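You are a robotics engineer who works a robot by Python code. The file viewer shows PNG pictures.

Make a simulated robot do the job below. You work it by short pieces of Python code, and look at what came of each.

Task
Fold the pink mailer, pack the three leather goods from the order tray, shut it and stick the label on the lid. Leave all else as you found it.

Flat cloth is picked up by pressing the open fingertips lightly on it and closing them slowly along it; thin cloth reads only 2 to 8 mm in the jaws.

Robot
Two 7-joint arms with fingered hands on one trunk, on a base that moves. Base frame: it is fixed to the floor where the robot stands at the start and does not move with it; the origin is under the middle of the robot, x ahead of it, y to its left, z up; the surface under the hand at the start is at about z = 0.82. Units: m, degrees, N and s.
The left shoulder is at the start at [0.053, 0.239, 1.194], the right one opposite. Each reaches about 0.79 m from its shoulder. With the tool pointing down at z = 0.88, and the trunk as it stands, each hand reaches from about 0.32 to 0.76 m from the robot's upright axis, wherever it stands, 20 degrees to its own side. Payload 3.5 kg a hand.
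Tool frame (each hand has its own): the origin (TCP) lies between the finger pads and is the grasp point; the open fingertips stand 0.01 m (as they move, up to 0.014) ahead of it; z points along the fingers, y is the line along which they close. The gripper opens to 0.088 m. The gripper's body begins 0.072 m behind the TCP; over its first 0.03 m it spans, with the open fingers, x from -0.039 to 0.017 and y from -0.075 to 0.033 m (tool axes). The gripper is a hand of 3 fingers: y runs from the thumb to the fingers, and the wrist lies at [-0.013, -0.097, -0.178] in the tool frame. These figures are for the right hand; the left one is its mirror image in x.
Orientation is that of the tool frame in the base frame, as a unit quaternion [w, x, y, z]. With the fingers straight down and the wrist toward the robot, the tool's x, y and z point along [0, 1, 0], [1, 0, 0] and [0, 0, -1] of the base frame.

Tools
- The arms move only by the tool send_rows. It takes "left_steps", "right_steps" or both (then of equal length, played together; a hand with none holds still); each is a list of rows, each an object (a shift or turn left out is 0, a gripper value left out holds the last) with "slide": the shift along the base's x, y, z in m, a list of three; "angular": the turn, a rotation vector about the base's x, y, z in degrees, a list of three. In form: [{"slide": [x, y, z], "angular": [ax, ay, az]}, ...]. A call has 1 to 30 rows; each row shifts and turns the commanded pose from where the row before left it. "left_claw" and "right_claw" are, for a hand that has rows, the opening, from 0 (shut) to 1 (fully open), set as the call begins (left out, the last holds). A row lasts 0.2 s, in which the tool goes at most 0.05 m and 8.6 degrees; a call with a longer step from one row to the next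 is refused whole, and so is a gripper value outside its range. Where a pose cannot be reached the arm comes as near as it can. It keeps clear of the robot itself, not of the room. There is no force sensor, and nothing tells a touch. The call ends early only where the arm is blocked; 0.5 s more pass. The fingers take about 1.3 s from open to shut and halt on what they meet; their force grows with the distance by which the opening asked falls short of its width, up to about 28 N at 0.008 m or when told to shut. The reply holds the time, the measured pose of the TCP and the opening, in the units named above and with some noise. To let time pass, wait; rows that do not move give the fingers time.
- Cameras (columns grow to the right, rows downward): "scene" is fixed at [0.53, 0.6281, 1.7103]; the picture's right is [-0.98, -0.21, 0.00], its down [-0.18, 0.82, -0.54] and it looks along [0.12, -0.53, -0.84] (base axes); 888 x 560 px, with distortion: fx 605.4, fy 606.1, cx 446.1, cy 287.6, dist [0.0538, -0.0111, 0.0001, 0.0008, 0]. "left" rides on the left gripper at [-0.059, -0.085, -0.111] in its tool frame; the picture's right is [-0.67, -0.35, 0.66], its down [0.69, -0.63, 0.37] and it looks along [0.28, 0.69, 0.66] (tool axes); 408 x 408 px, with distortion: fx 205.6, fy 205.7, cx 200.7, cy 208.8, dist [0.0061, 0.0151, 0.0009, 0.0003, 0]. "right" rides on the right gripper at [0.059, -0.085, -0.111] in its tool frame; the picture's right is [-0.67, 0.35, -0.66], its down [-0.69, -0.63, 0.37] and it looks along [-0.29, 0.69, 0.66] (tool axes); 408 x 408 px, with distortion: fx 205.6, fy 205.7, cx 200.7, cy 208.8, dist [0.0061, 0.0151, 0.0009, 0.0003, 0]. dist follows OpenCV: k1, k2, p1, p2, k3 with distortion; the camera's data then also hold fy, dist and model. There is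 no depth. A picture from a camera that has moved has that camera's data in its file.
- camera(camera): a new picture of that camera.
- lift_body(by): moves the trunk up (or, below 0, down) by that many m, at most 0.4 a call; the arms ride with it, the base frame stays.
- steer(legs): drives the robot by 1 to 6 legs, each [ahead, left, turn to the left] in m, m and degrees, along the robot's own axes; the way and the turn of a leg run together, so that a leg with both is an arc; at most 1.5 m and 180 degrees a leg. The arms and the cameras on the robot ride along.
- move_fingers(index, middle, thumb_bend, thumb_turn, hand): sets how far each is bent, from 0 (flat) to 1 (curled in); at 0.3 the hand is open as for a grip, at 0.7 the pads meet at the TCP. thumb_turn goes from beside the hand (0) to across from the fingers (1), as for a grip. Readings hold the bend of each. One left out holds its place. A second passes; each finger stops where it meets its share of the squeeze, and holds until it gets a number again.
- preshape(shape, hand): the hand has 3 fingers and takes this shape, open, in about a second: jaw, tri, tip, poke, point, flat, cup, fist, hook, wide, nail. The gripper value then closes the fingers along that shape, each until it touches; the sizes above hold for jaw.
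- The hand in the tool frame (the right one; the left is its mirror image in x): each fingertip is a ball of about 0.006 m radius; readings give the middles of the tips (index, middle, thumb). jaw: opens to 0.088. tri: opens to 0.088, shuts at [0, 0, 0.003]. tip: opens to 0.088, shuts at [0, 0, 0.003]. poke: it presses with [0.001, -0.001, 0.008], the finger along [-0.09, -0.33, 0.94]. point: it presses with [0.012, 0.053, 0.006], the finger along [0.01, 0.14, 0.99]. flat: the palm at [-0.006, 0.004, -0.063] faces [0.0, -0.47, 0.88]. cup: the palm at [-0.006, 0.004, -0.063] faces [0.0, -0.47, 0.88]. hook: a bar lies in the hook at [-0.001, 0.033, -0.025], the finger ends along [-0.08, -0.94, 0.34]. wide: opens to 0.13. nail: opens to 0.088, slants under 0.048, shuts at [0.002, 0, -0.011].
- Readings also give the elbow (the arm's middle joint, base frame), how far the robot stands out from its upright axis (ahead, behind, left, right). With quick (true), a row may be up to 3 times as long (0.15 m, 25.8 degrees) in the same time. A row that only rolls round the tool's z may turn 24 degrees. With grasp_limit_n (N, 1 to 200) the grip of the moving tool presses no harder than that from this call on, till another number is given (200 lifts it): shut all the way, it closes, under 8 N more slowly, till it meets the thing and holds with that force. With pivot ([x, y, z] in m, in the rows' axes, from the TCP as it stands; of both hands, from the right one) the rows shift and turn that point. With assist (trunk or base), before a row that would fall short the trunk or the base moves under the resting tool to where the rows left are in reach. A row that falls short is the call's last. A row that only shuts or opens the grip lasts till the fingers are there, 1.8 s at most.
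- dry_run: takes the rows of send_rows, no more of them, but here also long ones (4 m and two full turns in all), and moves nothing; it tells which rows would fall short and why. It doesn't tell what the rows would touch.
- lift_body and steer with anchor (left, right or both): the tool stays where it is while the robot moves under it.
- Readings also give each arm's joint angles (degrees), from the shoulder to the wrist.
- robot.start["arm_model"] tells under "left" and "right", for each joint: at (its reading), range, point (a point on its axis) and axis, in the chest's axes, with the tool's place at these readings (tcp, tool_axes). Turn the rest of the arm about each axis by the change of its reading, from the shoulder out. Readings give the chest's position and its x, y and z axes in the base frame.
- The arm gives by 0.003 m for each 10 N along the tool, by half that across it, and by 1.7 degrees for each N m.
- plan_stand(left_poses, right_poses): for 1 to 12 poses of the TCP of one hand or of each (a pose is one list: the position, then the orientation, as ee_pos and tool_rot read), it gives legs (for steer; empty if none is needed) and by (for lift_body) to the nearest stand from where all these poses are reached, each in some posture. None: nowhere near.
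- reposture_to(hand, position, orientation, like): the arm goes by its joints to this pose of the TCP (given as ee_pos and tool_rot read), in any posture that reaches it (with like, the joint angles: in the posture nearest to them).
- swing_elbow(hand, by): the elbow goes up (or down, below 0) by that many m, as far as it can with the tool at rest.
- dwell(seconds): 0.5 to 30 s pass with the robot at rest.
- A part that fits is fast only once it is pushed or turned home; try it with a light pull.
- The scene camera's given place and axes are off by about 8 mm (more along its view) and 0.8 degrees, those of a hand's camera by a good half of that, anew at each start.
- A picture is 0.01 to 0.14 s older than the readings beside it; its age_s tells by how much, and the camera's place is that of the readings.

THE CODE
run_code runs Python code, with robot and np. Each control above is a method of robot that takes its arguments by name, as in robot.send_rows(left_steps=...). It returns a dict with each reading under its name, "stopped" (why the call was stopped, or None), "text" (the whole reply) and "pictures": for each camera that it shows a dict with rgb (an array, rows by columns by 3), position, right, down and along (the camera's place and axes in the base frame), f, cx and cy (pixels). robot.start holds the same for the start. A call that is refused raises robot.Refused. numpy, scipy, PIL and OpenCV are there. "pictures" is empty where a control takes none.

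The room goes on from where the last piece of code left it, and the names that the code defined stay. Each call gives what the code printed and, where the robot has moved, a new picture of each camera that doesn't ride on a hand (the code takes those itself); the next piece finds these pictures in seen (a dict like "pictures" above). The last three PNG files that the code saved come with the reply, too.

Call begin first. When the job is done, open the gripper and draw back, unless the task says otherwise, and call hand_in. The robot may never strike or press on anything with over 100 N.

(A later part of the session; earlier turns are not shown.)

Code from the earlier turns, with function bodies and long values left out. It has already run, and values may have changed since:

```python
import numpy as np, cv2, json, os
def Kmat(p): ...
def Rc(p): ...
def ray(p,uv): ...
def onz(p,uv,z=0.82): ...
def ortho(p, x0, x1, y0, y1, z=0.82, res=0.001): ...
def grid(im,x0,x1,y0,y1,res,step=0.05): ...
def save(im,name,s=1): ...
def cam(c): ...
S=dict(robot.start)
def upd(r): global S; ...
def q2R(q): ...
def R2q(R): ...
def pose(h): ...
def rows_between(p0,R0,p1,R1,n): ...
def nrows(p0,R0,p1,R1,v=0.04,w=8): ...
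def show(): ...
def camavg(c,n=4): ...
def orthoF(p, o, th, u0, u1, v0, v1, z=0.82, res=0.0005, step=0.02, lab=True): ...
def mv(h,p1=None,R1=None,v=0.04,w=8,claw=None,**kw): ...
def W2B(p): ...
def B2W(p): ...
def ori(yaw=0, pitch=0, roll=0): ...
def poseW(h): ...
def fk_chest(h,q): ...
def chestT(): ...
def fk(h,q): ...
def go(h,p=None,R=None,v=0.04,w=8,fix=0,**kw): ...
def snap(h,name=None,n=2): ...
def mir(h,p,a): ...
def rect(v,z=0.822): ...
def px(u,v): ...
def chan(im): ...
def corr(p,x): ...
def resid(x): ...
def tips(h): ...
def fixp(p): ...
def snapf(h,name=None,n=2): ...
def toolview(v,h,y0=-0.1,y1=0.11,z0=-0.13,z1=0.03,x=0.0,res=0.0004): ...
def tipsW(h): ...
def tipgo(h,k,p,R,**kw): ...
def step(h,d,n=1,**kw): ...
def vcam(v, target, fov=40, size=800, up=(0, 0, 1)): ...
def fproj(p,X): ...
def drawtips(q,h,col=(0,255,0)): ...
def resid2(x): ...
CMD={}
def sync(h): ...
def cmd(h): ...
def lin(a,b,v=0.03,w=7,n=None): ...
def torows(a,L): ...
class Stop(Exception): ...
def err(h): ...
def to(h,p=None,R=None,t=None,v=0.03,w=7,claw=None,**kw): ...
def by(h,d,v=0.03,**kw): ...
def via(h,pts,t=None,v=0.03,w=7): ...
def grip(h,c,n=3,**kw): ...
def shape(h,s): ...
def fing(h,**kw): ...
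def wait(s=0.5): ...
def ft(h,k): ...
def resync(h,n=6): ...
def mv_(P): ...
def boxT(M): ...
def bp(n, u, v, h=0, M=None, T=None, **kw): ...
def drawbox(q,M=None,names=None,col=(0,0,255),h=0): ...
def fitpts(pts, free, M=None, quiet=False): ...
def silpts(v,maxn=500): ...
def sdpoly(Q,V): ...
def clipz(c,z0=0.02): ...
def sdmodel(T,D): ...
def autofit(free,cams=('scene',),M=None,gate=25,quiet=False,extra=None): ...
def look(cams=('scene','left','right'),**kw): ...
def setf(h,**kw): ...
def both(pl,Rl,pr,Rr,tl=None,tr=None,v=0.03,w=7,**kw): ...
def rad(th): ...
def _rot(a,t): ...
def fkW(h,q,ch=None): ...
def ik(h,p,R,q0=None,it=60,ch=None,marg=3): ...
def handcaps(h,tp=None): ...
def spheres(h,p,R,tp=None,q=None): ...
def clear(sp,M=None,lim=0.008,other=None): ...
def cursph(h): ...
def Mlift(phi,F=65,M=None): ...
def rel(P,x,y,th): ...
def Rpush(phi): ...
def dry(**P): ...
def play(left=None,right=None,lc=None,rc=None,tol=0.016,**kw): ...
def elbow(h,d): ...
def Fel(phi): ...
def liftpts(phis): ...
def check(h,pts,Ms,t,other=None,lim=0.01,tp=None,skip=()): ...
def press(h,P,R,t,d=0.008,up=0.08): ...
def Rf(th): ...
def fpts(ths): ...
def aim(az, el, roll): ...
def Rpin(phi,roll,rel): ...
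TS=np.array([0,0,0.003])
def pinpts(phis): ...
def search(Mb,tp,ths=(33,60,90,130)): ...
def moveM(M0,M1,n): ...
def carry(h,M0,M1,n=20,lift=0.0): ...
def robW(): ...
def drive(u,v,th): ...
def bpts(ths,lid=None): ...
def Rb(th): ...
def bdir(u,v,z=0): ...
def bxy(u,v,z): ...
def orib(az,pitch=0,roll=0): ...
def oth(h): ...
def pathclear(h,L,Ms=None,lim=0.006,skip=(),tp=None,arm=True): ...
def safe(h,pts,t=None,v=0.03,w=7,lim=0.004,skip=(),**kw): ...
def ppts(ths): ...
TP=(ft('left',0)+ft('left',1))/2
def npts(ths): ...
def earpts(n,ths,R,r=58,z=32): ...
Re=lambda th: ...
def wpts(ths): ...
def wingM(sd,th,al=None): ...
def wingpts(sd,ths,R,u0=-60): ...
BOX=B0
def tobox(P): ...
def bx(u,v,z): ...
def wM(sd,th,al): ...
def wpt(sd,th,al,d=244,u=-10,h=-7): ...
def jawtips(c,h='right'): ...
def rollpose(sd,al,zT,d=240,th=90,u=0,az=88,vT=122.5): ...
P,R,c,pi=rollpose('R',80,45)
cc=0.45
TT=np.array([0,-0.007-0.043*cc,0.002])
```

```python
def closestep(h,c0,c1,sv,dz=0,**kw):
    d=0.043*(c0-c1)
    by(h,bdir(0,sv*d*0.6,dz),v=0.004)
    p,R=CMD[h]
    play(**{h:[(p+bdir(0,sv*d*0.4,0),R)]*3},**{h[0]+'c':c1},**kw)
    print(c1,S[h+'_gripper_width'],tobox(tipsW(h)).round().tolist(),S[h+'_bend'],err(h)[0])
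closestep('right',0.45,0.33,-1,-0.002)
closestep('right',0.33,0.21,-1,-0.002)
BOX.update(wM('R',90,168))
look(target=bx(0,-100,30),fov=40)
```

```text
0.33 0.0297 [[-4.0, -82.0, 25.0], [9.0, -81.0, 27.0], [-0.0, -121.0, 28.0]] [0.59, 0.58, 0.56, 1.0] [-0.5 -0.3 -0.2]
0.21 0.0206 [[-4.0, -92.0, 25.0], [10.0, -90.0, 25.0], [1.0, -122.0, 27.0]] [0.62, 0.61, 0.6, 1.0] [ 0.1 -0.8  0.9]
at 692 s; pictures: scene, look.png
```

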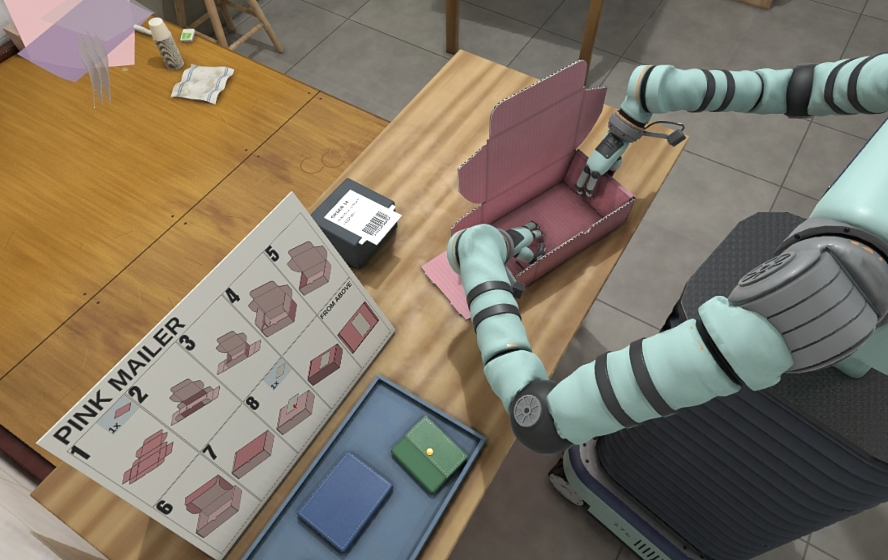

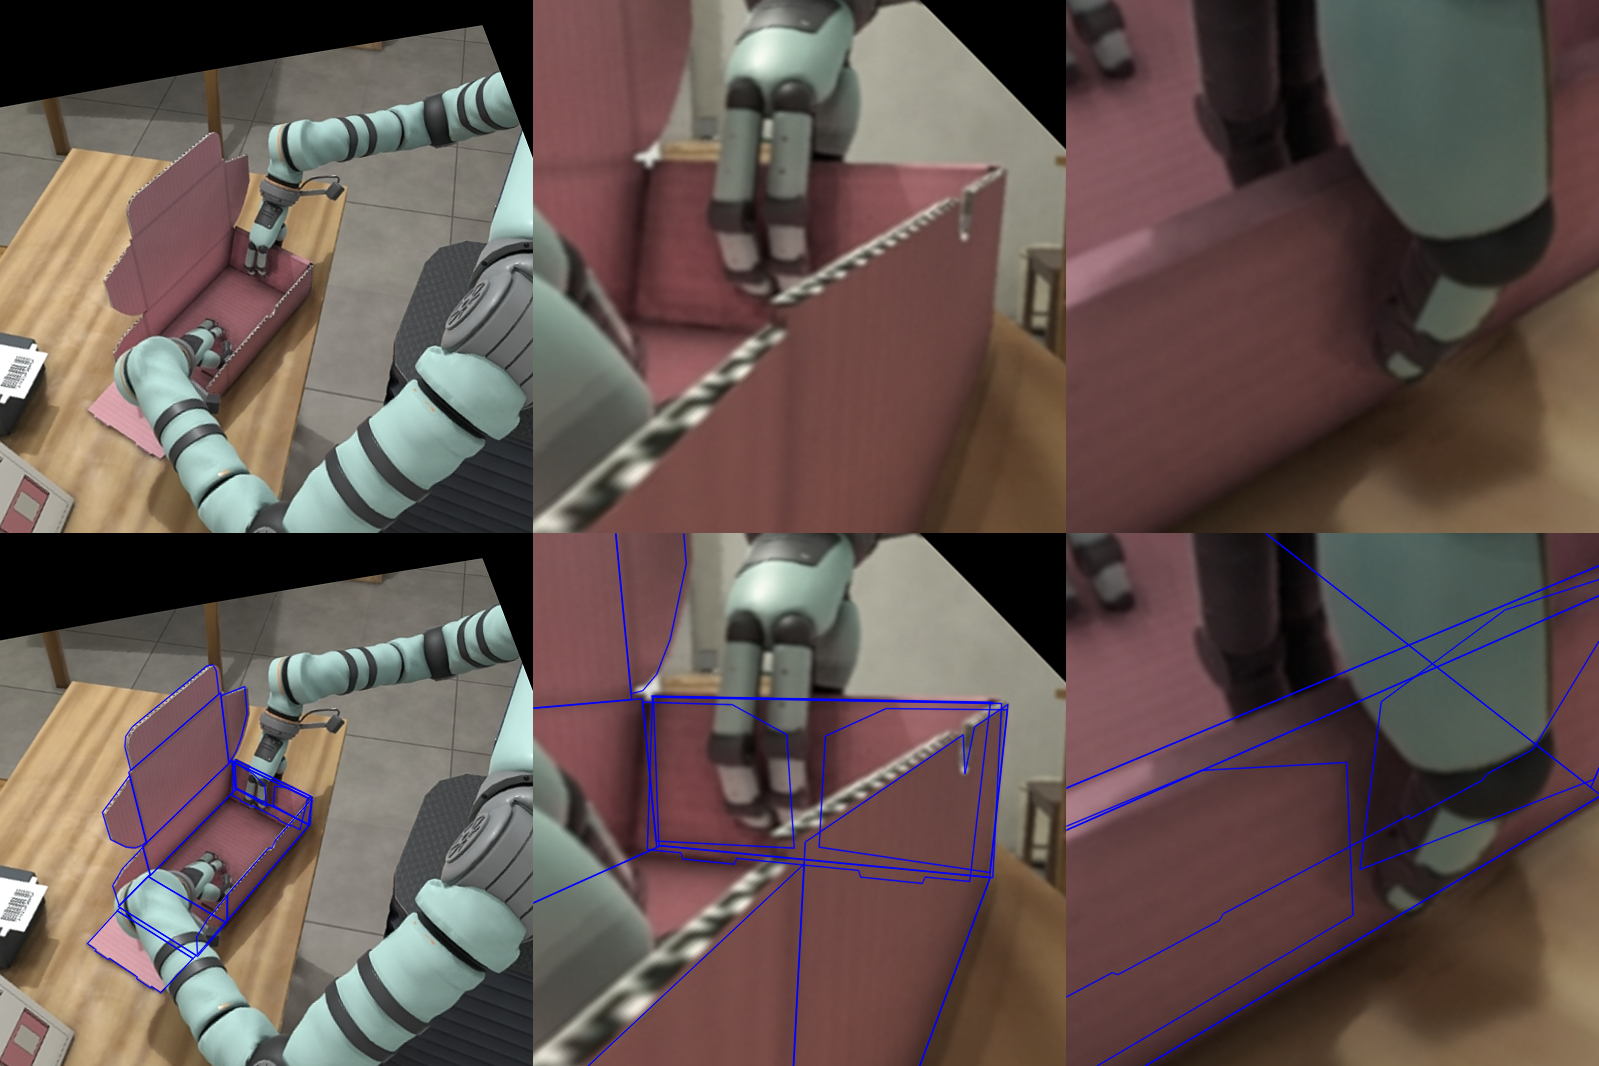

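```python
closestep('right',0.21,0.10,-1,-0.002)
closestep('right',0.10,0.0,-1,0) if False else None
grip('right',0.0,n=4)
print(S['right_gripper_width'],tobox(tipsW('right')).round().tolist(),S['right_bend'],err('right'))
BOX.update(wM('R',90,180))
look(target=bx(0,-100,30),fov=40)
```

```text
0.1 0.0132 [[-6.0, -101.0, 23.0], [13.0, -100.0, 24.0], [2.0, -117.0, 25.0]] [0.7, 0.7, 0.64, 1.0] [ 2.1 -0.1 -0.5]
0.0092 [[-3.0, -103.0, 24.0], [10.0, -103.0, 23.0], [2.0, -119.0, 25.0]] [0.7, 0.69, 0.65, 1.0] (array([ 0.5, -1.3,  0.5]), array([ 0.3, -0.2,  0.1]))
at 695 s; pictures: scene, look.png
```

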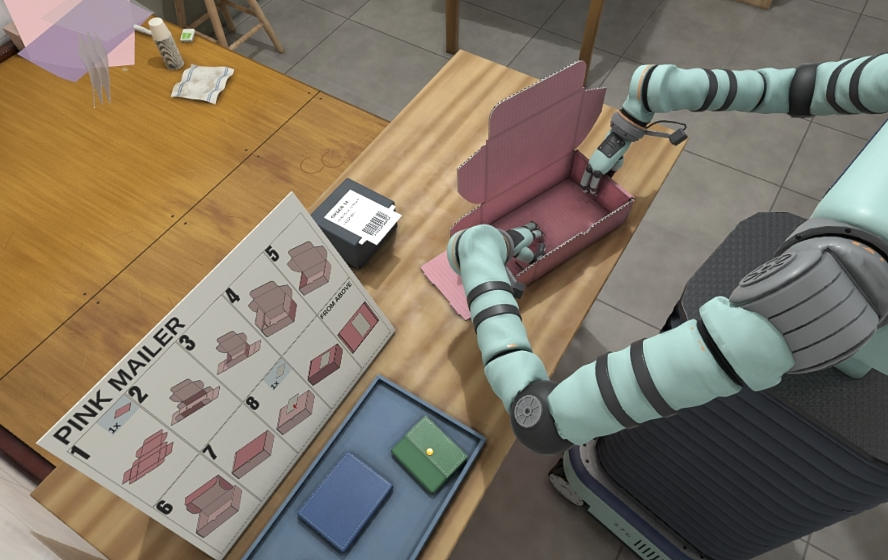

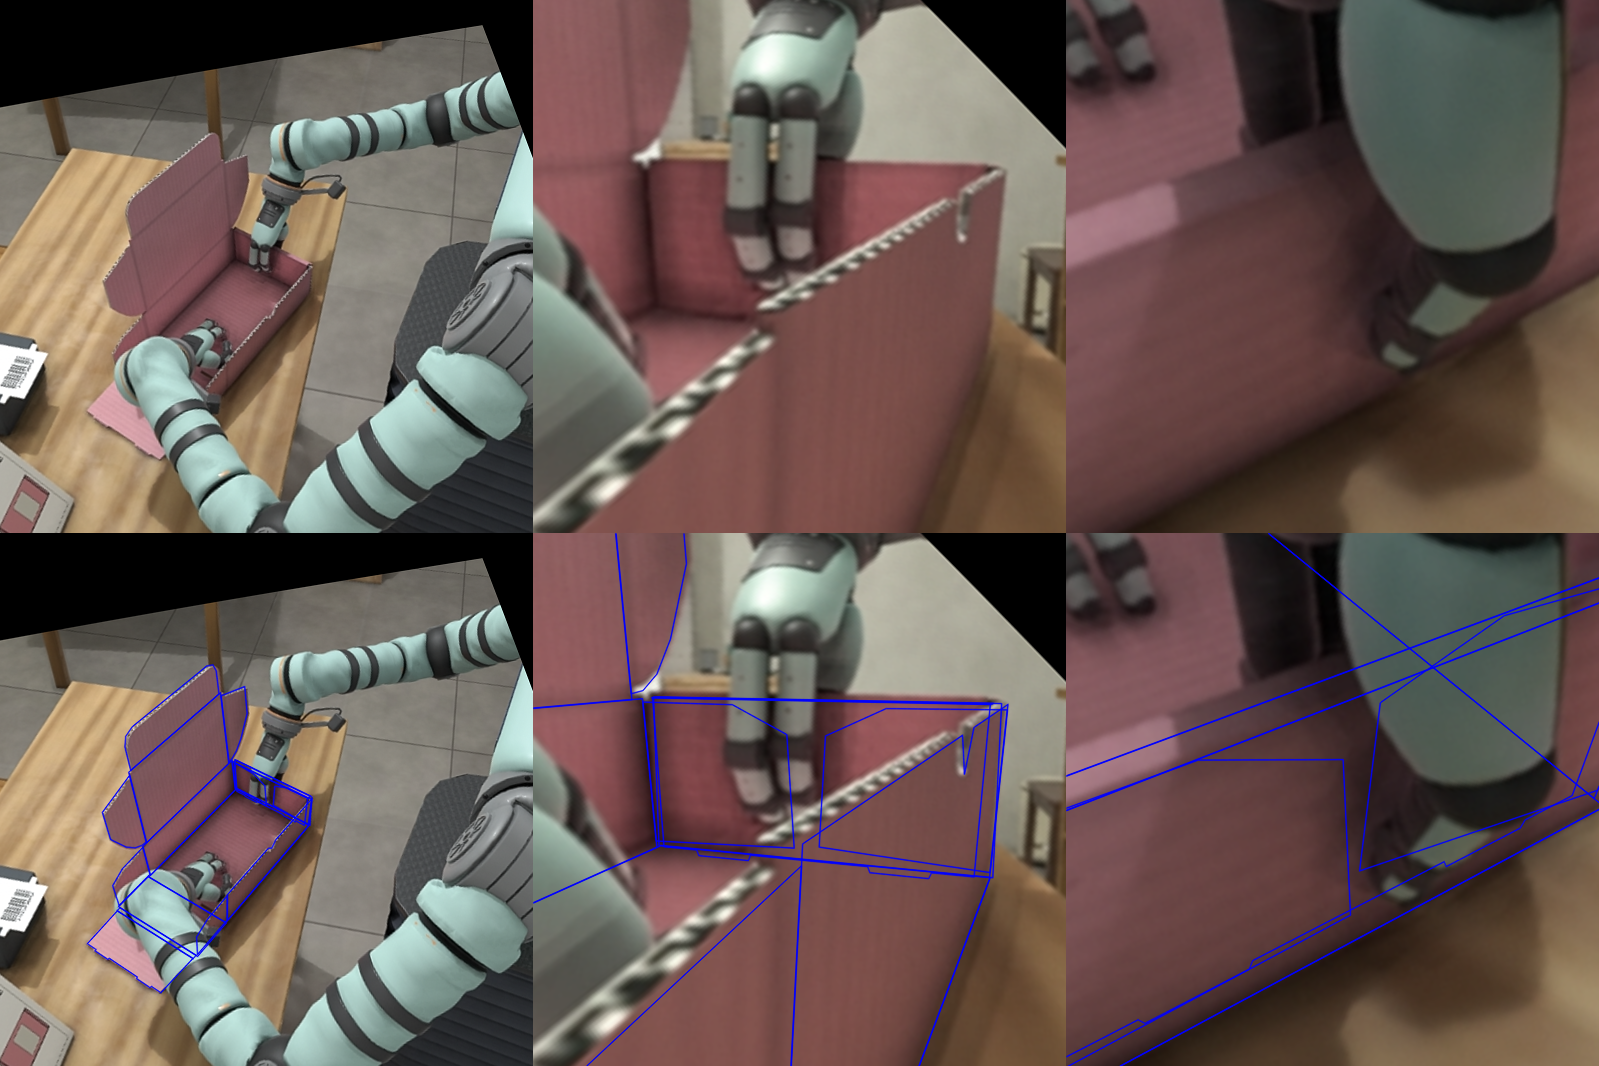

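```python
grip('right',0.45,n=4); wait(1)
print(S['right_gripper_width'],tobox(tipsW('right')).round().tolist(),S['right_bend'],err('right'))
look(target=bx(0,-100,30),fov=45)
print(autofit(['u','v','yaw','B']))
```

```text
0.0379 [[-3.0, -85.0, 22.0], [11.0, -85.0, 21.0], [2.0, -137.0, 24.0]] [0.52, 0.53, 0.53, 1.0] (array([ 1.2, -0.3,  0.4]), array([ 0.2, -0.3,  0.1]))
{'u': -0.0237, 'v': 0.0045, 'yaw': -13.5, 'B': 87.9} sig [0.4 0.3 0.1 0.1] n 405 med 0.44 in2mm 0.92
{'u': -0.0237, 'v': 0.0045, 'yaw': -13.5, 'B': 87.9}
at 698 s; pictures: scene, look.png
```

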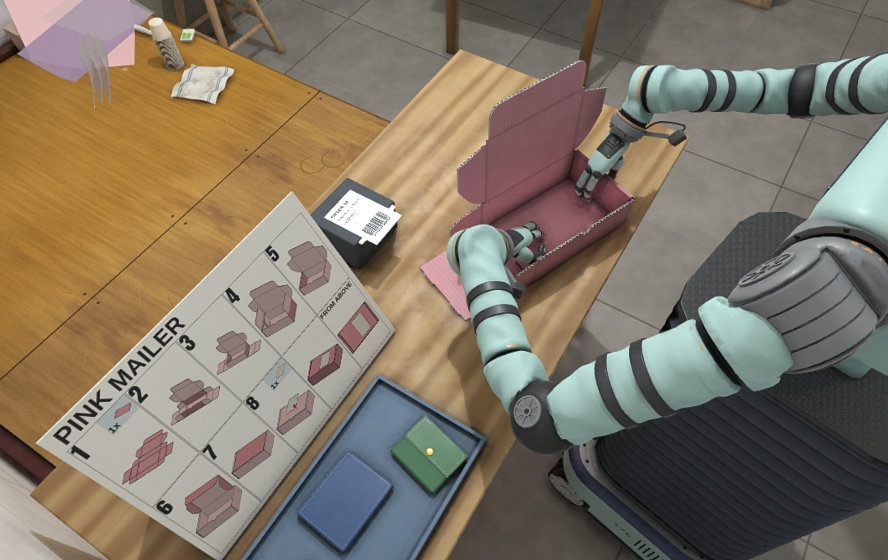

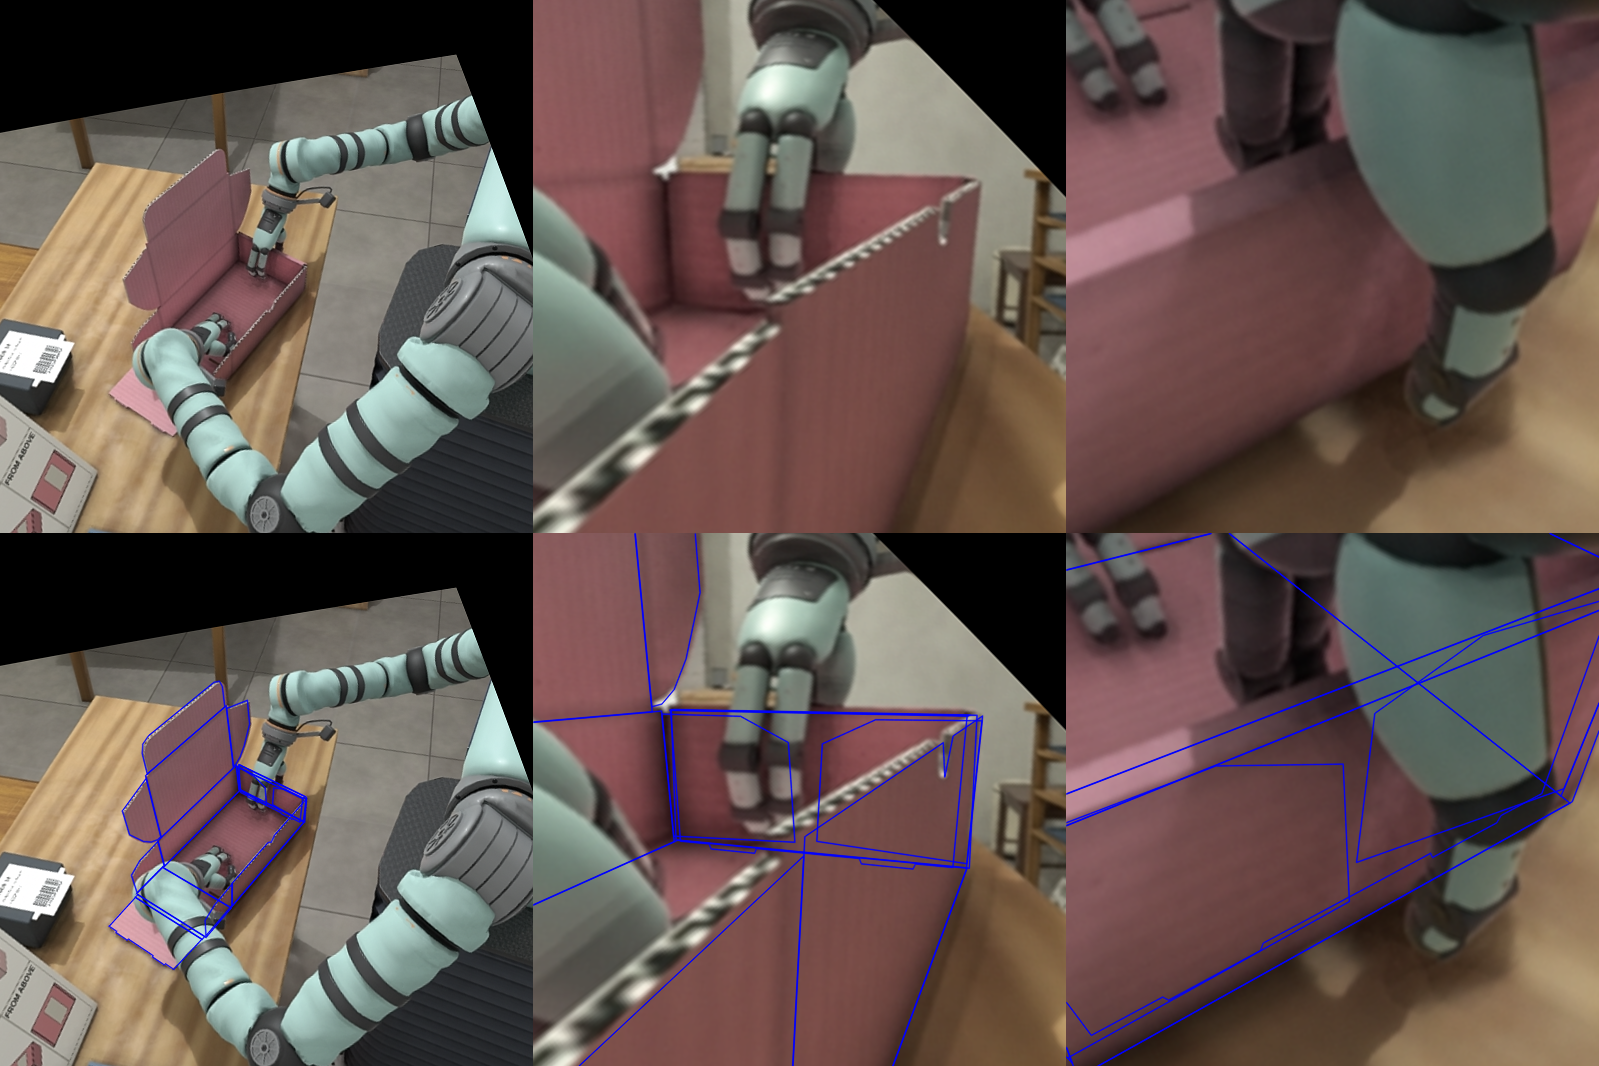

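```python
BOX.update(u=-0.0237,v=0.0045,yaw=-13.5,B=88,FR=90,BR=90,F=88)
to('right',bx(2,-112.3,34),orib(90,0,0),t=TS,v=0.006)
grip('right',0.0,n=5)
print(S['right_gripper_width'],tobox(tipsW('right')).round().tolist())
by('left',[0,0,0.012],v=0.006); by('left',[0,0,0.12])
p,R=CMD['left']
safe('left',[(np.array([-0.13,0.20,0.2]),ori(-50,10,0))],t=TP)
look(target=bx(0,0,50),fov=50,cams=('scene','left'))
print(autofit(['u','v','yaw','B','F']))
```

```text
0.0043 [[-2.0, -105.0, 34.0], [12.0, -104.0, 34.0], [3.0, -120.0, 36.0]]
{'u': -0.0253, 'v': 0.0054, 'yaw': -13.3, 'B': 87.7, 'F': 88.0} sig [  0.4   0.3   0.1   0.1 199. ] n 459 med 0.4 in2mm 0.93
{'u': -0.0253, 'v': 0.0054, 'yaw': -13.3, 'B': 87.7, 'F': 88.0}
at 706 s; pictures: scene, look.png
```

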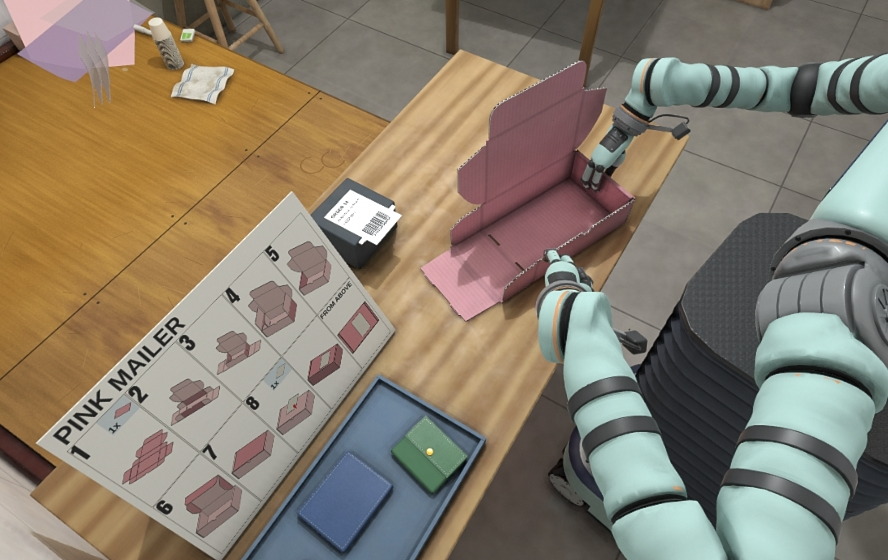

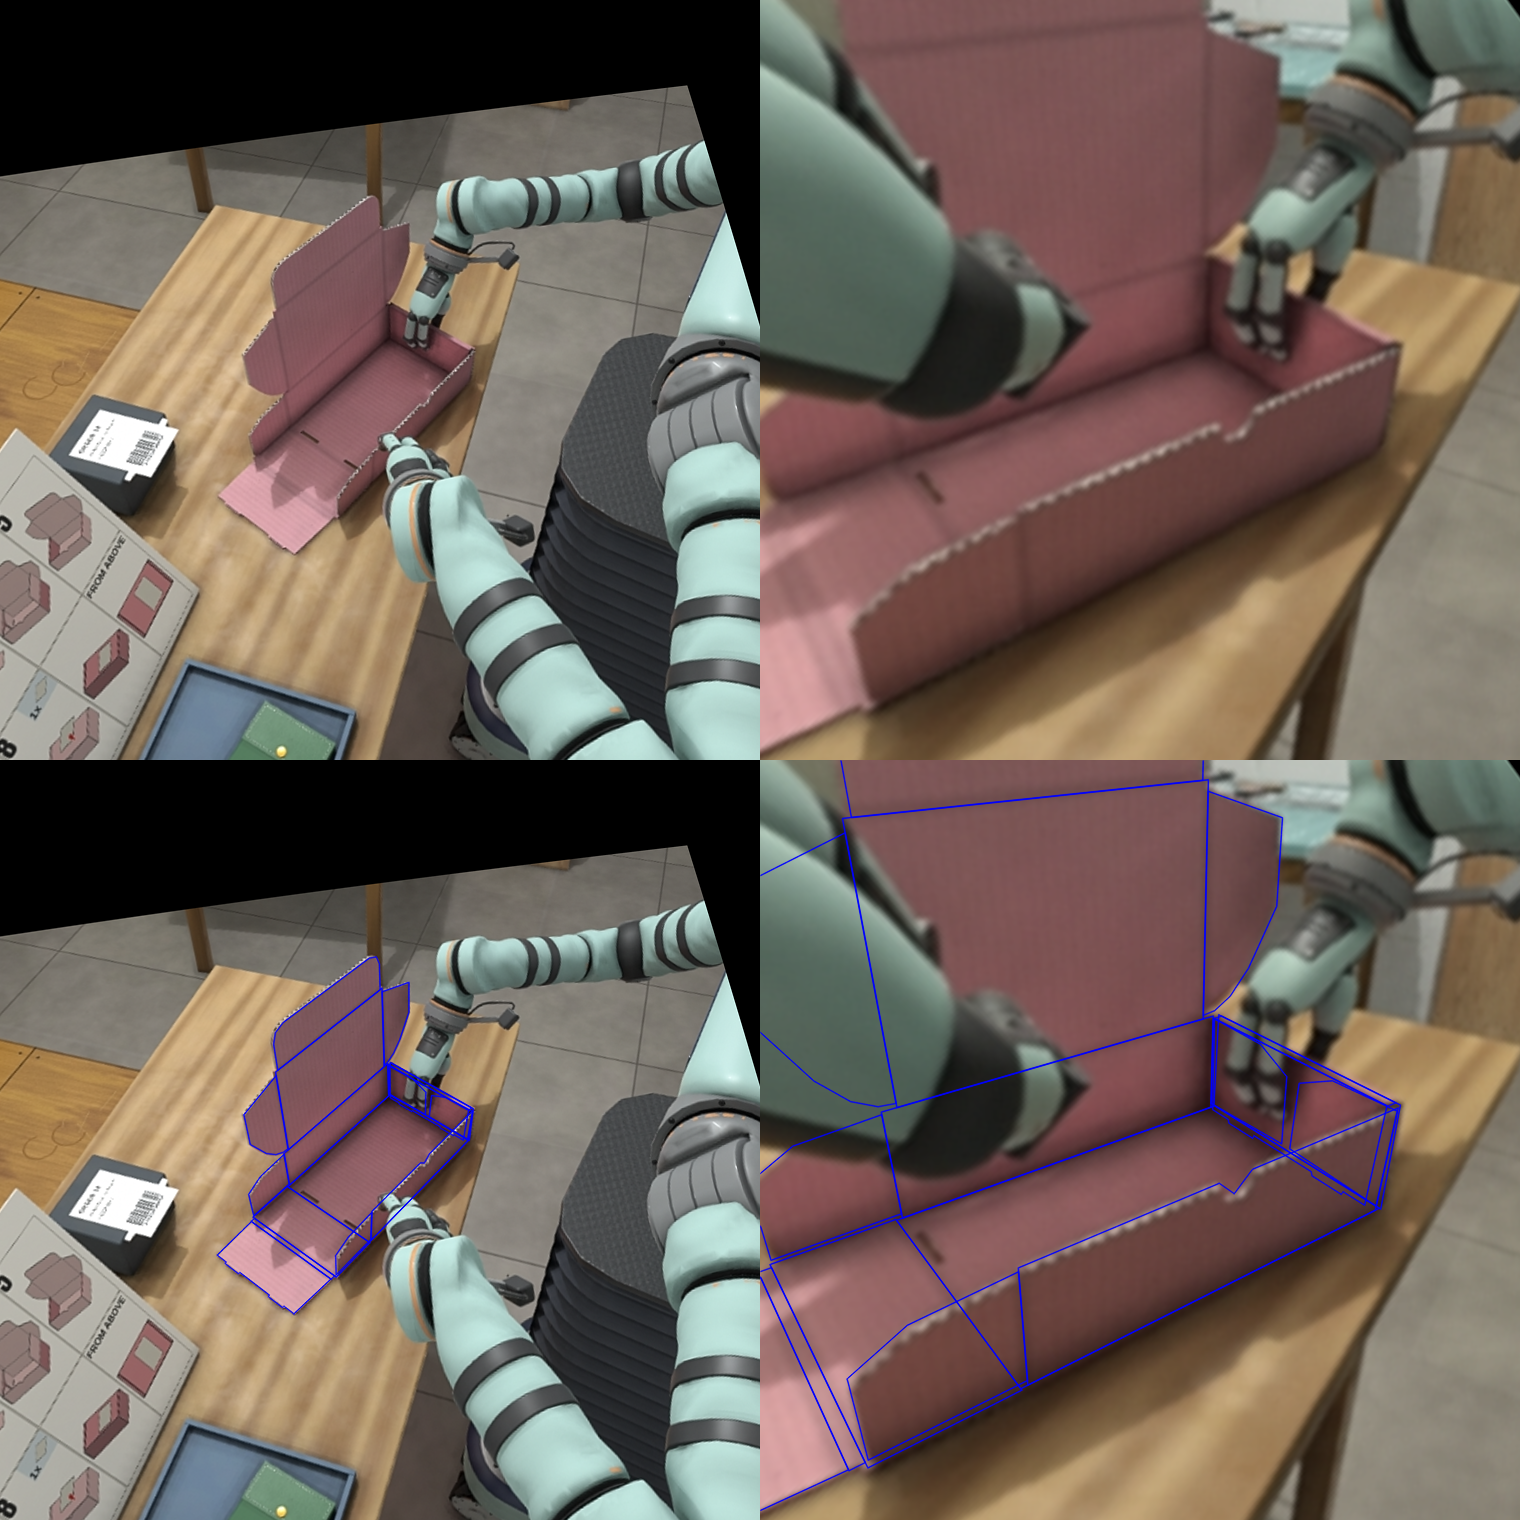

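```python
BOX.update(u=-0.0253,v=0.0054,yaw=-13.3,B=87.7)
M1={**BOX,'u':-0.022,'v':-0.10,'yaw':8}
L=carry('right',BOX,M1,n=24,lift=0.002)
q=None
for p,R in L[::6]+[L[-1]]:
    q,e=ik('right',p,R,q); print(p.round(3),q.round(),round(e,4))
print(dry(right=L))
play(right=L); wait()
BOX.update(u=M1['u'],v=M1['v'],yaw=M1['yaw'])
print(S['right_gripper_width'],err('right'))
look(target=bx(0,0,50),fov=50,cams=('scene','left'))
```

```text
[-0.046 -0.11   0.038] [ 38.  35. -39. 103.  90. -83.  -5.] 0.0001
[-0.035 -0.138  0.039] [ 39.  37. -37.  99.  98. -85. -15.] 0.0
[-0.024 -0.165  0.039] [ 40.  39. -36.  94. 106. -88. -24.] 0.0
[-0.012 -0.19   0.039] [ 42.  40. -35.  88. 113. -93. -33.] 0.0
[-0.003 -0.211  0.037] [ 44.  41. -35.  82. 118. -97. -40.] 0.0
every row is in reach
right fingertips at the last pose, as now bent (base frame): [[0.411, -0.307, 0.855], [0.424, -0.311, 0.855], [0.41, -0.323, 0.856]]
0.0046 (array([-1.5, -1.4,  0.3]), array([-0.1, -0.4, -0.3]))
at 713 s; pictures: scene, look.png
```

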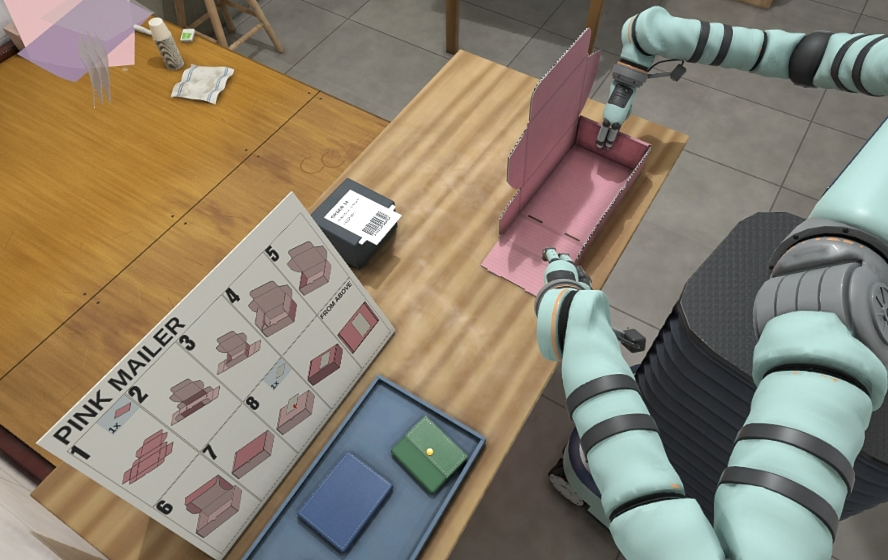

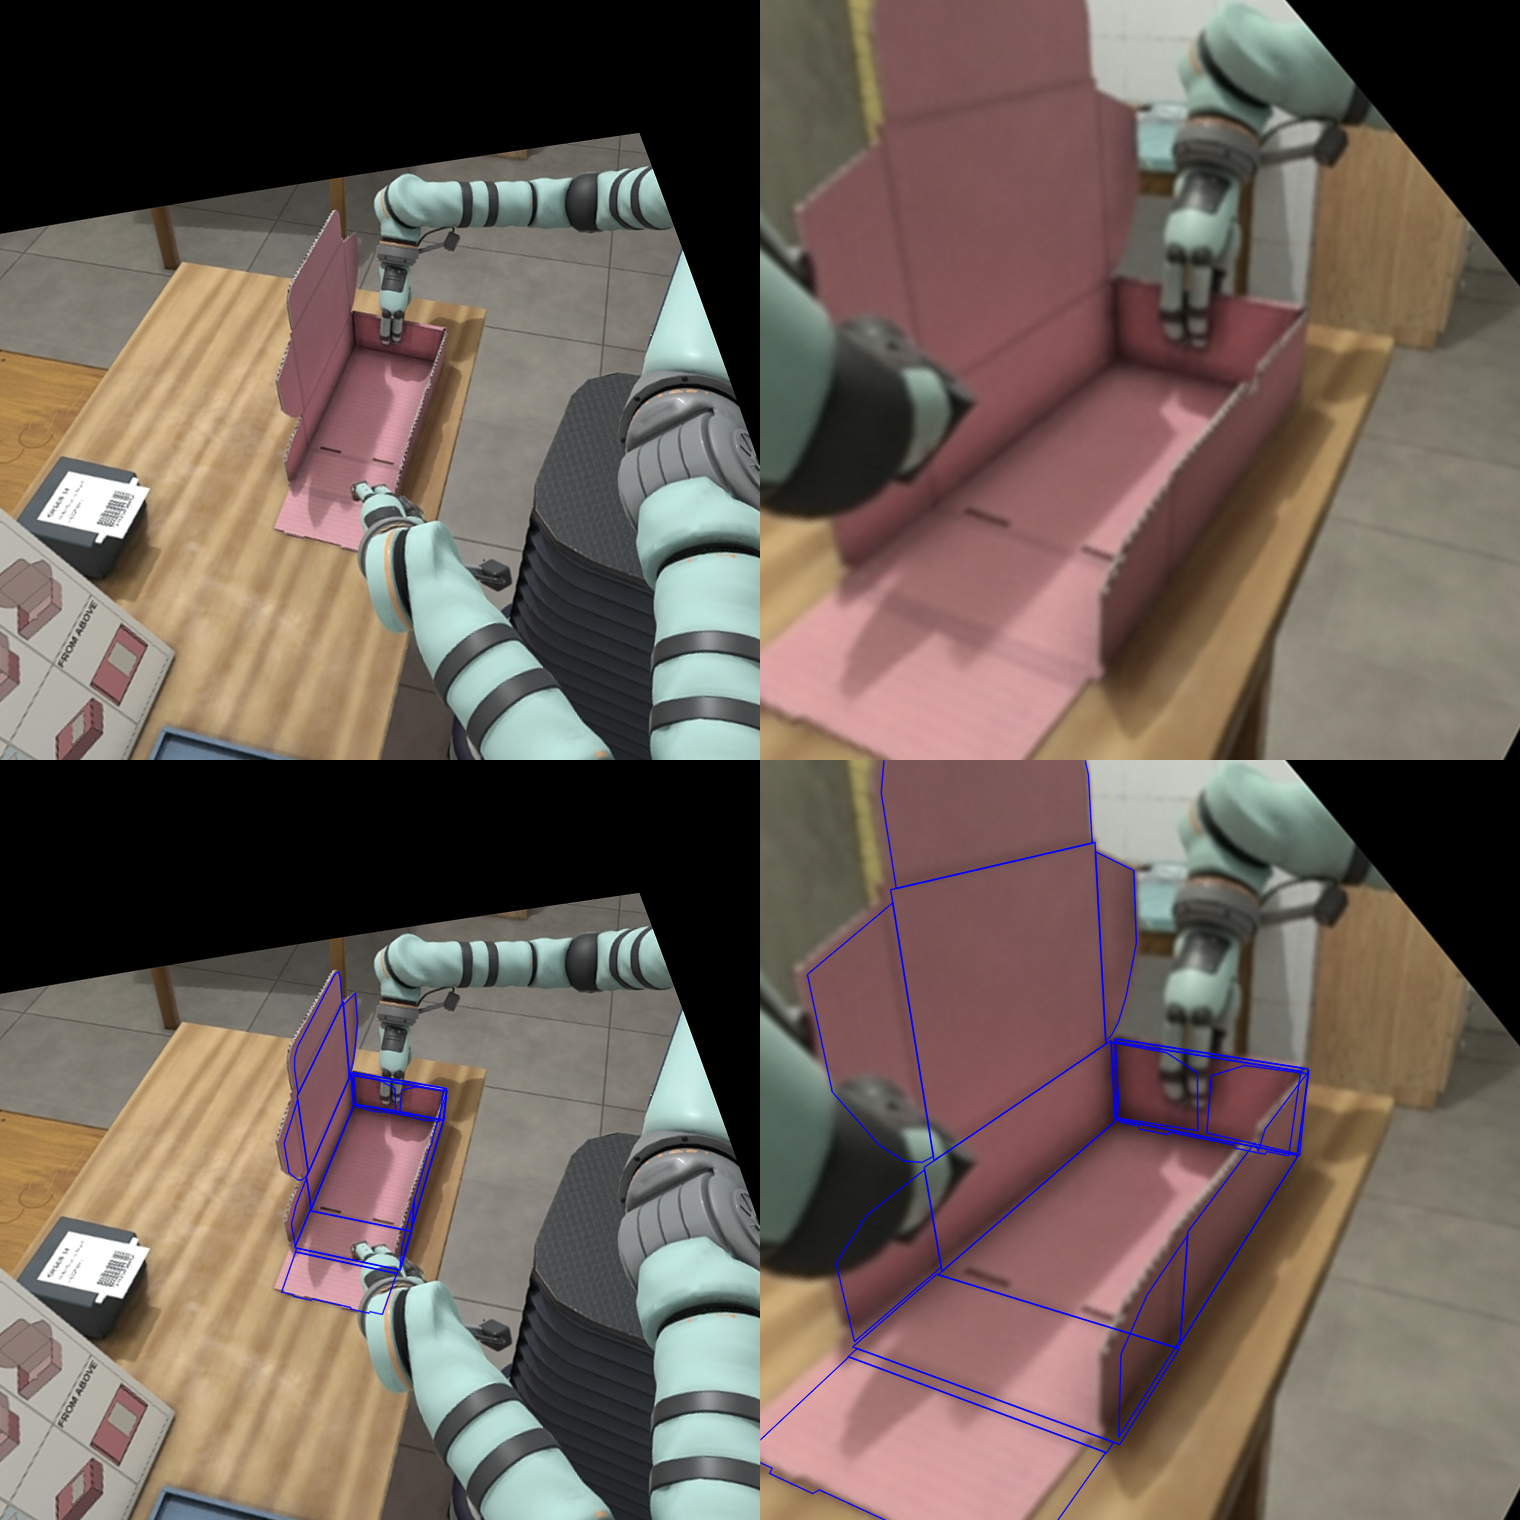

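```python
grip('right',0.45,n=4)
by('right',[0,0,0.10])
BOX.update(u=-0.017,yaw=6)
print(autofit(['u','v','yaw','B'],gate=25))
r_=autofit(['u','v','yaw','B'],M=BOX); 
BOX.update(r_)
safe('right',[(bx(-5,-60,150),orib(70,8,0))],t=np.array([0,0.03,0]))
print(setf('right',index=0.22,middle=0.18,thumb_bend=1.0,thumb_turn=0.3))
shape('left','point'); print(S['left_fingertips'],S['left_bend'])
TPr=np.array(S['right_fingertips'])[:2].mean(0); TIl=np.array(S['left_fingertips'][0]); print(TPr,TIl)
for v in (-20,0,20):
  for az,pi in ((75,8),(65,8),(75,0)):
    R=orib(az,pi,0); check('right',[(bx(-5,v,8),R)],[BOX],TPr,lim=0.02,skip=())
```

```text
{'u': -0.0193, 'v': -0.0991, 'yaw': 6.5, 'B': 87.4} sig [0.5 0.3 0.1 0.1] n 389 med 0.4 in2mm 0.94
{'u': -0.0193, 'v': -0.0991, 'yaw': 6.5, 'B': 87.4}
{'u': -0.0193, 'v': -0.0991, 'yaw': 6.5, 'B': 87.4} sig [0.5 0.3 0.1 0.1] n 389 med 0.4 in2mm 0.94
([0.22, 0.18, 1.0, 0.27], [[0.006, 0.0589, -0.0024], [-0.0083, 0.0664, -0.0015], [0.0296, 0.0322, -0.0375]])
[[-0.0122, 0.0533, -0.0005], [0.0086, -0.007, -0.0428], [-0.0154, 0.0265, -0.0225]] [0.28, 0.96, 1.0, 0.61]
[-0.0011  0.0626 -0.0019] [-0.0122  0.0533 -0.0005]
[-0.032 -0.18  -0.003] [ 30.  39. -30.  93. 104. -78. -35.] 0.0 {('middle2', 'floor'): 0.1, ('index2', 'floor'): -0.1, ('thumb1', 'FR'): 15.6, ('palm', 'FR'): 3.7, ('thumb0', 'FR'): -10.8, ('thumb1', 'SR'): 19.1, ('palm', 'SR'): 0.7, ('thumb0', 'SR'): -10.1, ('thumb1', 'sR'): 19.4, ('palm', 'sR'): -1.2, ('thumb0', 'sR'): -11.9, ('thumb1', 'IR'): 12.6, ('palm', 'IR'): -1.2, ('thumb0', 'IR'): -10.6, ('middle2', 'table'): 2.1, ('index2', 'table'): 1.9}
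[-0.043 -0.178 -0.003] [ 25.  40. -30. 100.  93. -71. -24.] 0.0 {('middle2', 'floor'): 0.1, ('index2', 'floor'): -0.1, ('thumb1', 'F'): 14.0, ('thumb2', 'F'): 15.8, ('palm', 'F'): 14.7, ('thumb0', 'F'): 9.0, ('palm', 'FR'): 3.8, ('thumb0', 'FR'): -7.0, ('palm', 'SR'): 2.8, ('thumb0', 'SR'): -7.9, ('palm', 'sR'): -0.3, ('thumb0', 'sR'): -9.8, ('palm', 'IR'): -0.3, ('thumb0', 'IR'): -9.4, ('middle2', 'table'): 2.1, ('index2', 'table'): 1.9}
[-0.032 -0.181  0.006] [ 34.  40. -35.  96. 100. -82. -24.] 0.0 {('middle2', 'floor'): -0.4, ('index2', 'floor'): 0.4, ('palm', 'FR'): 19.3, ('thumb0', 'FR'): 4.1, ('palm', 'SR'): 16.4, ('thumb0', 'SR'): 3.9, ('palm', 'sR'): 13.1, ('thumb0', 'sR'): -0.2, ('thumb1', 'IR'): 19.0, ('palm', 'IR'): 13.1, ('thumb0', 'IR'): -0.2, ('middle2', 'table'): 1.6, ('index2', 'table'): 2.4}
[-0.035 -0.161 -0.003] [ 30.  37. -32.  94. 101. -77. -32.] 0.0 {('middle2', 'floor'): 0.1, ('index2', 'floor'): -0.1, ('palm', 'FR'): 11.0, ('wr2', 'FR'): 20.0, ('thumb0', 'FR'): -0.0, ('flange', 'SR'): 18.0, ('palm', 'SR'): 8.5, ('wr2', 'SR'): 15.4, ('thumb0', 'SR'): 0.1, ('flange', 'sR'): 18.0, ('palm', 'sR'): 6.4, ('wr2', 'sR'): 15.4, ('thumb0', 'sR'): -4.3, ('palm', 'IR'): 6.4, ('wr2', 'IR'): 18.5, ('thumb0', 'IR'): -4.3, ('middle2', 'table'): 2.1, ('index2', 'table'): 1.9}
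[-0.045 -0.158 -0.003] [ 26.  38. -32. 101.  90. -70. -21.] 0.0 {('middle2', 'floor'): 0.1, ('index2', 'floor'): -0.1, ('palm', 'F'): 14.6, ('thumb1', 'F'): 14.0, ('thumb0', 'F'): 9.0, ('thumb2', 'F'): 15.8, ('wr2', 'F'): 17.8, ('flange', 'FR'): 19.6, ('palm', 'FR'): 11.9, ('wr2', 'FR'): 16.5, ('thumb0', 'FR'): 4.6, ('flange', 'SR'): 16.0, ('palm', 'SR'): 10.8, ('wr2', 'SR'): 12.7, ('thumb0', 'SR'): 6.3, ('flange', 'sR'): 16.0, ('palm', 'sR'): 7.9, ('wr2', 'sR'): 12.7, ('thumb0', 'sR'): 0.6, ('flange', 'IR'): 18.1, ('palm', 'IR'): 7.9, ('wr2', 'IR'): 15.3, ('thumb0', 'IR'): 0.6, ('middle2', 'table'): 2.1, ('index2', 'table'): 1.9}
[-0.035 -0.161  0.006] [ 35.  39. -37.  96.  97. -81. -22.] 0.0 {('middle2', 'floor'): -0.4, ('index2', 'floor'): 0.4, ('thumb0', 'FR'): 17.6, ('thumb0', 'SR'): 17.5, ('thumb0', 'sR'): 13.2, ('thumb0', 'IR'): 13.2, ('middle2', 'table'): 1.6, ('index2', 'table'): 2.4}
[-0.037 -0.141 -0.003] [ 31.  35. -34.  94.  99. -76. -30.] 0.0 {('middle2', 'floor'): 0.1, ('index2', 'floor'): -0.1, ('flange', 'FR'): 17.6, ('palm', 'FR'): 18.7, ('wr2', 'FR'): 13.4, ('thumb0', 'FR'): 16.3, ('flange', 'SR'): 14.0, ('palm', 'SR'): 17.9, ('wr2', 'SR'): 9.5, ('thumb0', 'SR'): 18.7, ('flange', 'sR'): 14.0, ('palm', 'sR'): 14.1, ('wr2', 'sR'): 9.5, ('thumb0', 'sR'): 12.4, ('flange', 'IR'): 14.5, ('palm', 'IR'): 14.1, ('wr2', 'IR'): 10.7, ('thumb0', 'IR'): 12.4, ('middle2', 'table'): 2.1, ('index2', 'table'): 1.9}
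[-0.047 -0.138 -0.003] [ 27.  36. -34. 102.  87. -70. -18.] 0.0 {('middle2', 'floor'): 0.1, ('index2', 'floor'): -0.1, ('flange', 'F'): 19.6, ('palm', 'F'): 14.6, ('thumb1', 'F'): 14.0, ('thumb0', 'F'): 9.0, ('thumb2', 'F'): 15.8, ('wr2', 'F'): 13.4, ('flange', 'FR'): 16.8, ('wr2', 'FR'): 11.9, ('flange', 'SR'): 14.4, ('wr2', 'SR'): 9.2, ('flange', 'sR'): 14.0, ('palm', 'sR'): 17.4, ('wr2', 'sR'): 9.1, ('thumb0', 'sR'): 19.2, ('flange', 'IR'): 14.0, ('palm', 'IR'): 17.4, ('wr2', 'IR'): 9.5, ('thumb0', 'IR'): 19.2, ('middle2', 'table'): 2.1, ('index2', 'table'): 1.9}
[-0.037 -0.142  0.006] [ 36.  37. -39.  97.  95. -80. -19.] 0.0 {('middle2', 'floor'): -0.4, ('index2', 'floor'): 0.4, ('middle2', 'table'): 1.6, ('index2', 'table'): 2.4}
at 721 s; pictures: scene
```

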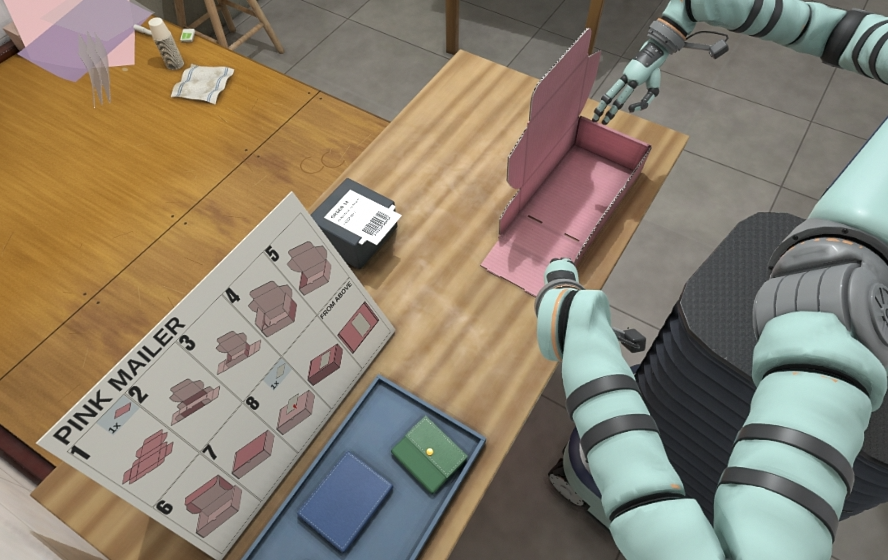

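```python
Rp=orib(75,2,0)
safe('right',[(bx(-5,20,130),Rp),(bx(-5,20,20),Rp)],t=TPr)
to('right',bx(-5,20,-2),t=TPr,v=0.005); wait(); print(err('right'),tobox(tipsW('right')).round())
BOX.update(FL=0,BL=0)
ths=[-15,0,30,60,90,115,135]
for n,R in (('BL',orib(-60,10,0)),('BL',orib(-75,10,0)),('FL',orib(-70,10,0)),('FL',orib(-85,10,0))):
    print(n)
    check('left',earpts(n,ths,R),[{**BOX,n:max(t,0),**({'BL':95} if n=='FL' else {})} for t in ths],TIl,other=cursph('right'),lim=0.012)
```

```text
(array([-0.9,  0.8,  5.3]), array([ 2.1, -0.4,  0.1])) [[-13.  20.   7.]
 [  3.  24.   6.]
 [-44.  -3.  38.]]
BL
[0.037 0.126 0.022] [-63. 144.  33. 117. 112.  17. -22.] 0.125 {('thumb2', 'BL'): 2.3, ('index2', 'BL'): 11.3, ('index1', 'BL'): 11.5}
[0.022 0.129 0.023] [-63. 144.  33. 118. 114.  18. -25.] 0.117 {('thumb2', 'BL'): 9.7, ('index2', 'BL'): -3.1, ('index1', 'BL'): 3.4}
[-0.007  0.121  0.024] [-63. 144.  33. 122. 122.  19. -34.] 0.107 {('thumb2', 'BL'): 11.5, ('index2', 'BL'): 0.0, ('index1', 'BL'): 6.0}
[-0.029  0.1    0.025] [-63. 144.  34. 126. 132.  20. -45.] 0.108 {('index2', 'BL'): -0.0, ('index1', 'BL'): 8.8}
[-0.037  0.07   0.026] [-63. 144.  37. 129. 142.  21. -54.] 0.12 {('index2', 'BL'): 0.0, ('index1', 'BL'): 10.6}
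[-0.031  0.046  0.026] [-63. 144.  39. 129. 148.  21. -59.] 0.136 {('index2', 'BL'): -0.0, ('index1', 'BL'): 10.7}
[-0.02   0.029  0.025] [-63. 144.  41. 129. 151.  21. -61.] 0.15 {('index2', 'BL'): 0.0, ('index1', 'BL'): 9.7}
BL
[0.051 0.13  0.022] [-63. 144.  39. 113.  58.   6.  27.] 0.136 {('thumb2', 'BL'): 9.2}
[0.036 0.132 0.023] [-63. 144.  38. 114.  61.   6.  25.] 0.127 {('thumb2', 'BL'): 9.5, ('index2', 'BL'): -1.4, ('index1', 'BL'): 4.5}
[0.006 0.125 0.024] [-63. 144.  38. 117.  69.   6.  16.] 0.115 {('index2', 'BL'): 0.0, ('index1', 'BL'): 7.2}
[-0.015  0.104  0.025] [-63. 144.  39. 120.  82.   5.   4.] 0.115 {('index2', 'BL'): -0.0, ('index1', 'BL'): 9.6}
[-0.023  0.074  0.026] [-63. 144.  41. 122.  97.   3.  -9.] 0.125 {('index2', 'BL'): -0.0, ('index1', 'BL'): 10.6}
[-0.018  0.05   0.026] [-63. 144.  44. 122. 107.   2. -17.] 0.141 {('index2', 'BL'): -0.0, ('index1', 'BL'): 9.8}
[-0.006  0.033  0.025] [-63. 144.  45. 122. 111.   2. -20.] 0.155 {('index2', 'BL'): 0.0, ('index1', 'BL'): 8.1}
FL
[-0.147  0.107  0.022] [-63. 144.  28. 135. 121.  20. -46.] 0.077 {}
[-0.133  0.113  0.023] [-63. 144.  28. 133. 118.  19. -42.] 0.076 {('index2', 'FL'): -0.0, ('index1', 'FL'): 5.7}
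[-0.102  0.112  0.024] [-63. 144.  31. 129. 114.  16. -35.] 0.081 {('index2', 'FL'): -0.0, ('index1', 'FL'): 8.3}
[-0.077  0.096  0.025] [-63. 144.  34. 127. 116.  14. -34.] 0.095 {('index2', 'FL'): 0.0, ('index1', 'FL'): 10.1}
[-0.062  0.07   0.025] [-63. 144.  35. 129. 123.  18. -42.] 0.114 {('index2', 'FL'): -0.0, ('index1', 'FL'): 10.1}
[-0.062  0.044  0.025] [-63. 144.  38. 131. 132.  18. -50.] 0.128 {('index2', 'FL'): 0.0, ('index1', 'FL'): 8.4}
[-0.069  0.025  0.025] [-63. 144.  39. 133. 139.  19. -56.] 0.138 {('thumb2', 'FL'): 10.8, ('index2', 'FL'): 0.0, ('index1', 'FL'): 6.1}
FL
[-0.133  0.109  0.022] [ 19.  61. -41. 124.  89. -50. -19.] 0.0 {}
[-0.119  0.114  0.023] [ 21.  62. -41. 121.  93. -51. -22.] 0.0 {('index2', 'FL'): -1.5, ('index1', 'FL'): 4.5}
[-0.088  0.113  0.024] [ 25.  59. -41. 115.  97. -53. -25.] 0.0 {('index2', 'FL'): -0.0, ('index1', 'FL'): 7.2}
[-0.063  0.098  0.025] [ 30.  55. -43. 110.  98. -55. -24.] 0.0 {('index2', 'FL'): -0.0, ('index1', 'FL'): 9.6}
[-0.048  0.071  0.025] [ 34.  51. -45. 107.  95. -56. -21.] 0.0 {('index2', 'FL'): 0.0, ('index1', 'FL'): 10.6}
[-0.048  0.046  0.025] [ 36.  48. -47. 106.  91. -56. -16.] 0.0 {('index2', 'FL'): 0.0, ('index1', 'FL'): 9.8}
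[-0.055  0.027  0.025] [ 36.  45. -48. 108.  87. -56. -12.] 0.0 {('index2', 'FL'): 0.0, ('index1', 'FL'): 8.1}
at 725 s; pictures: scene
```

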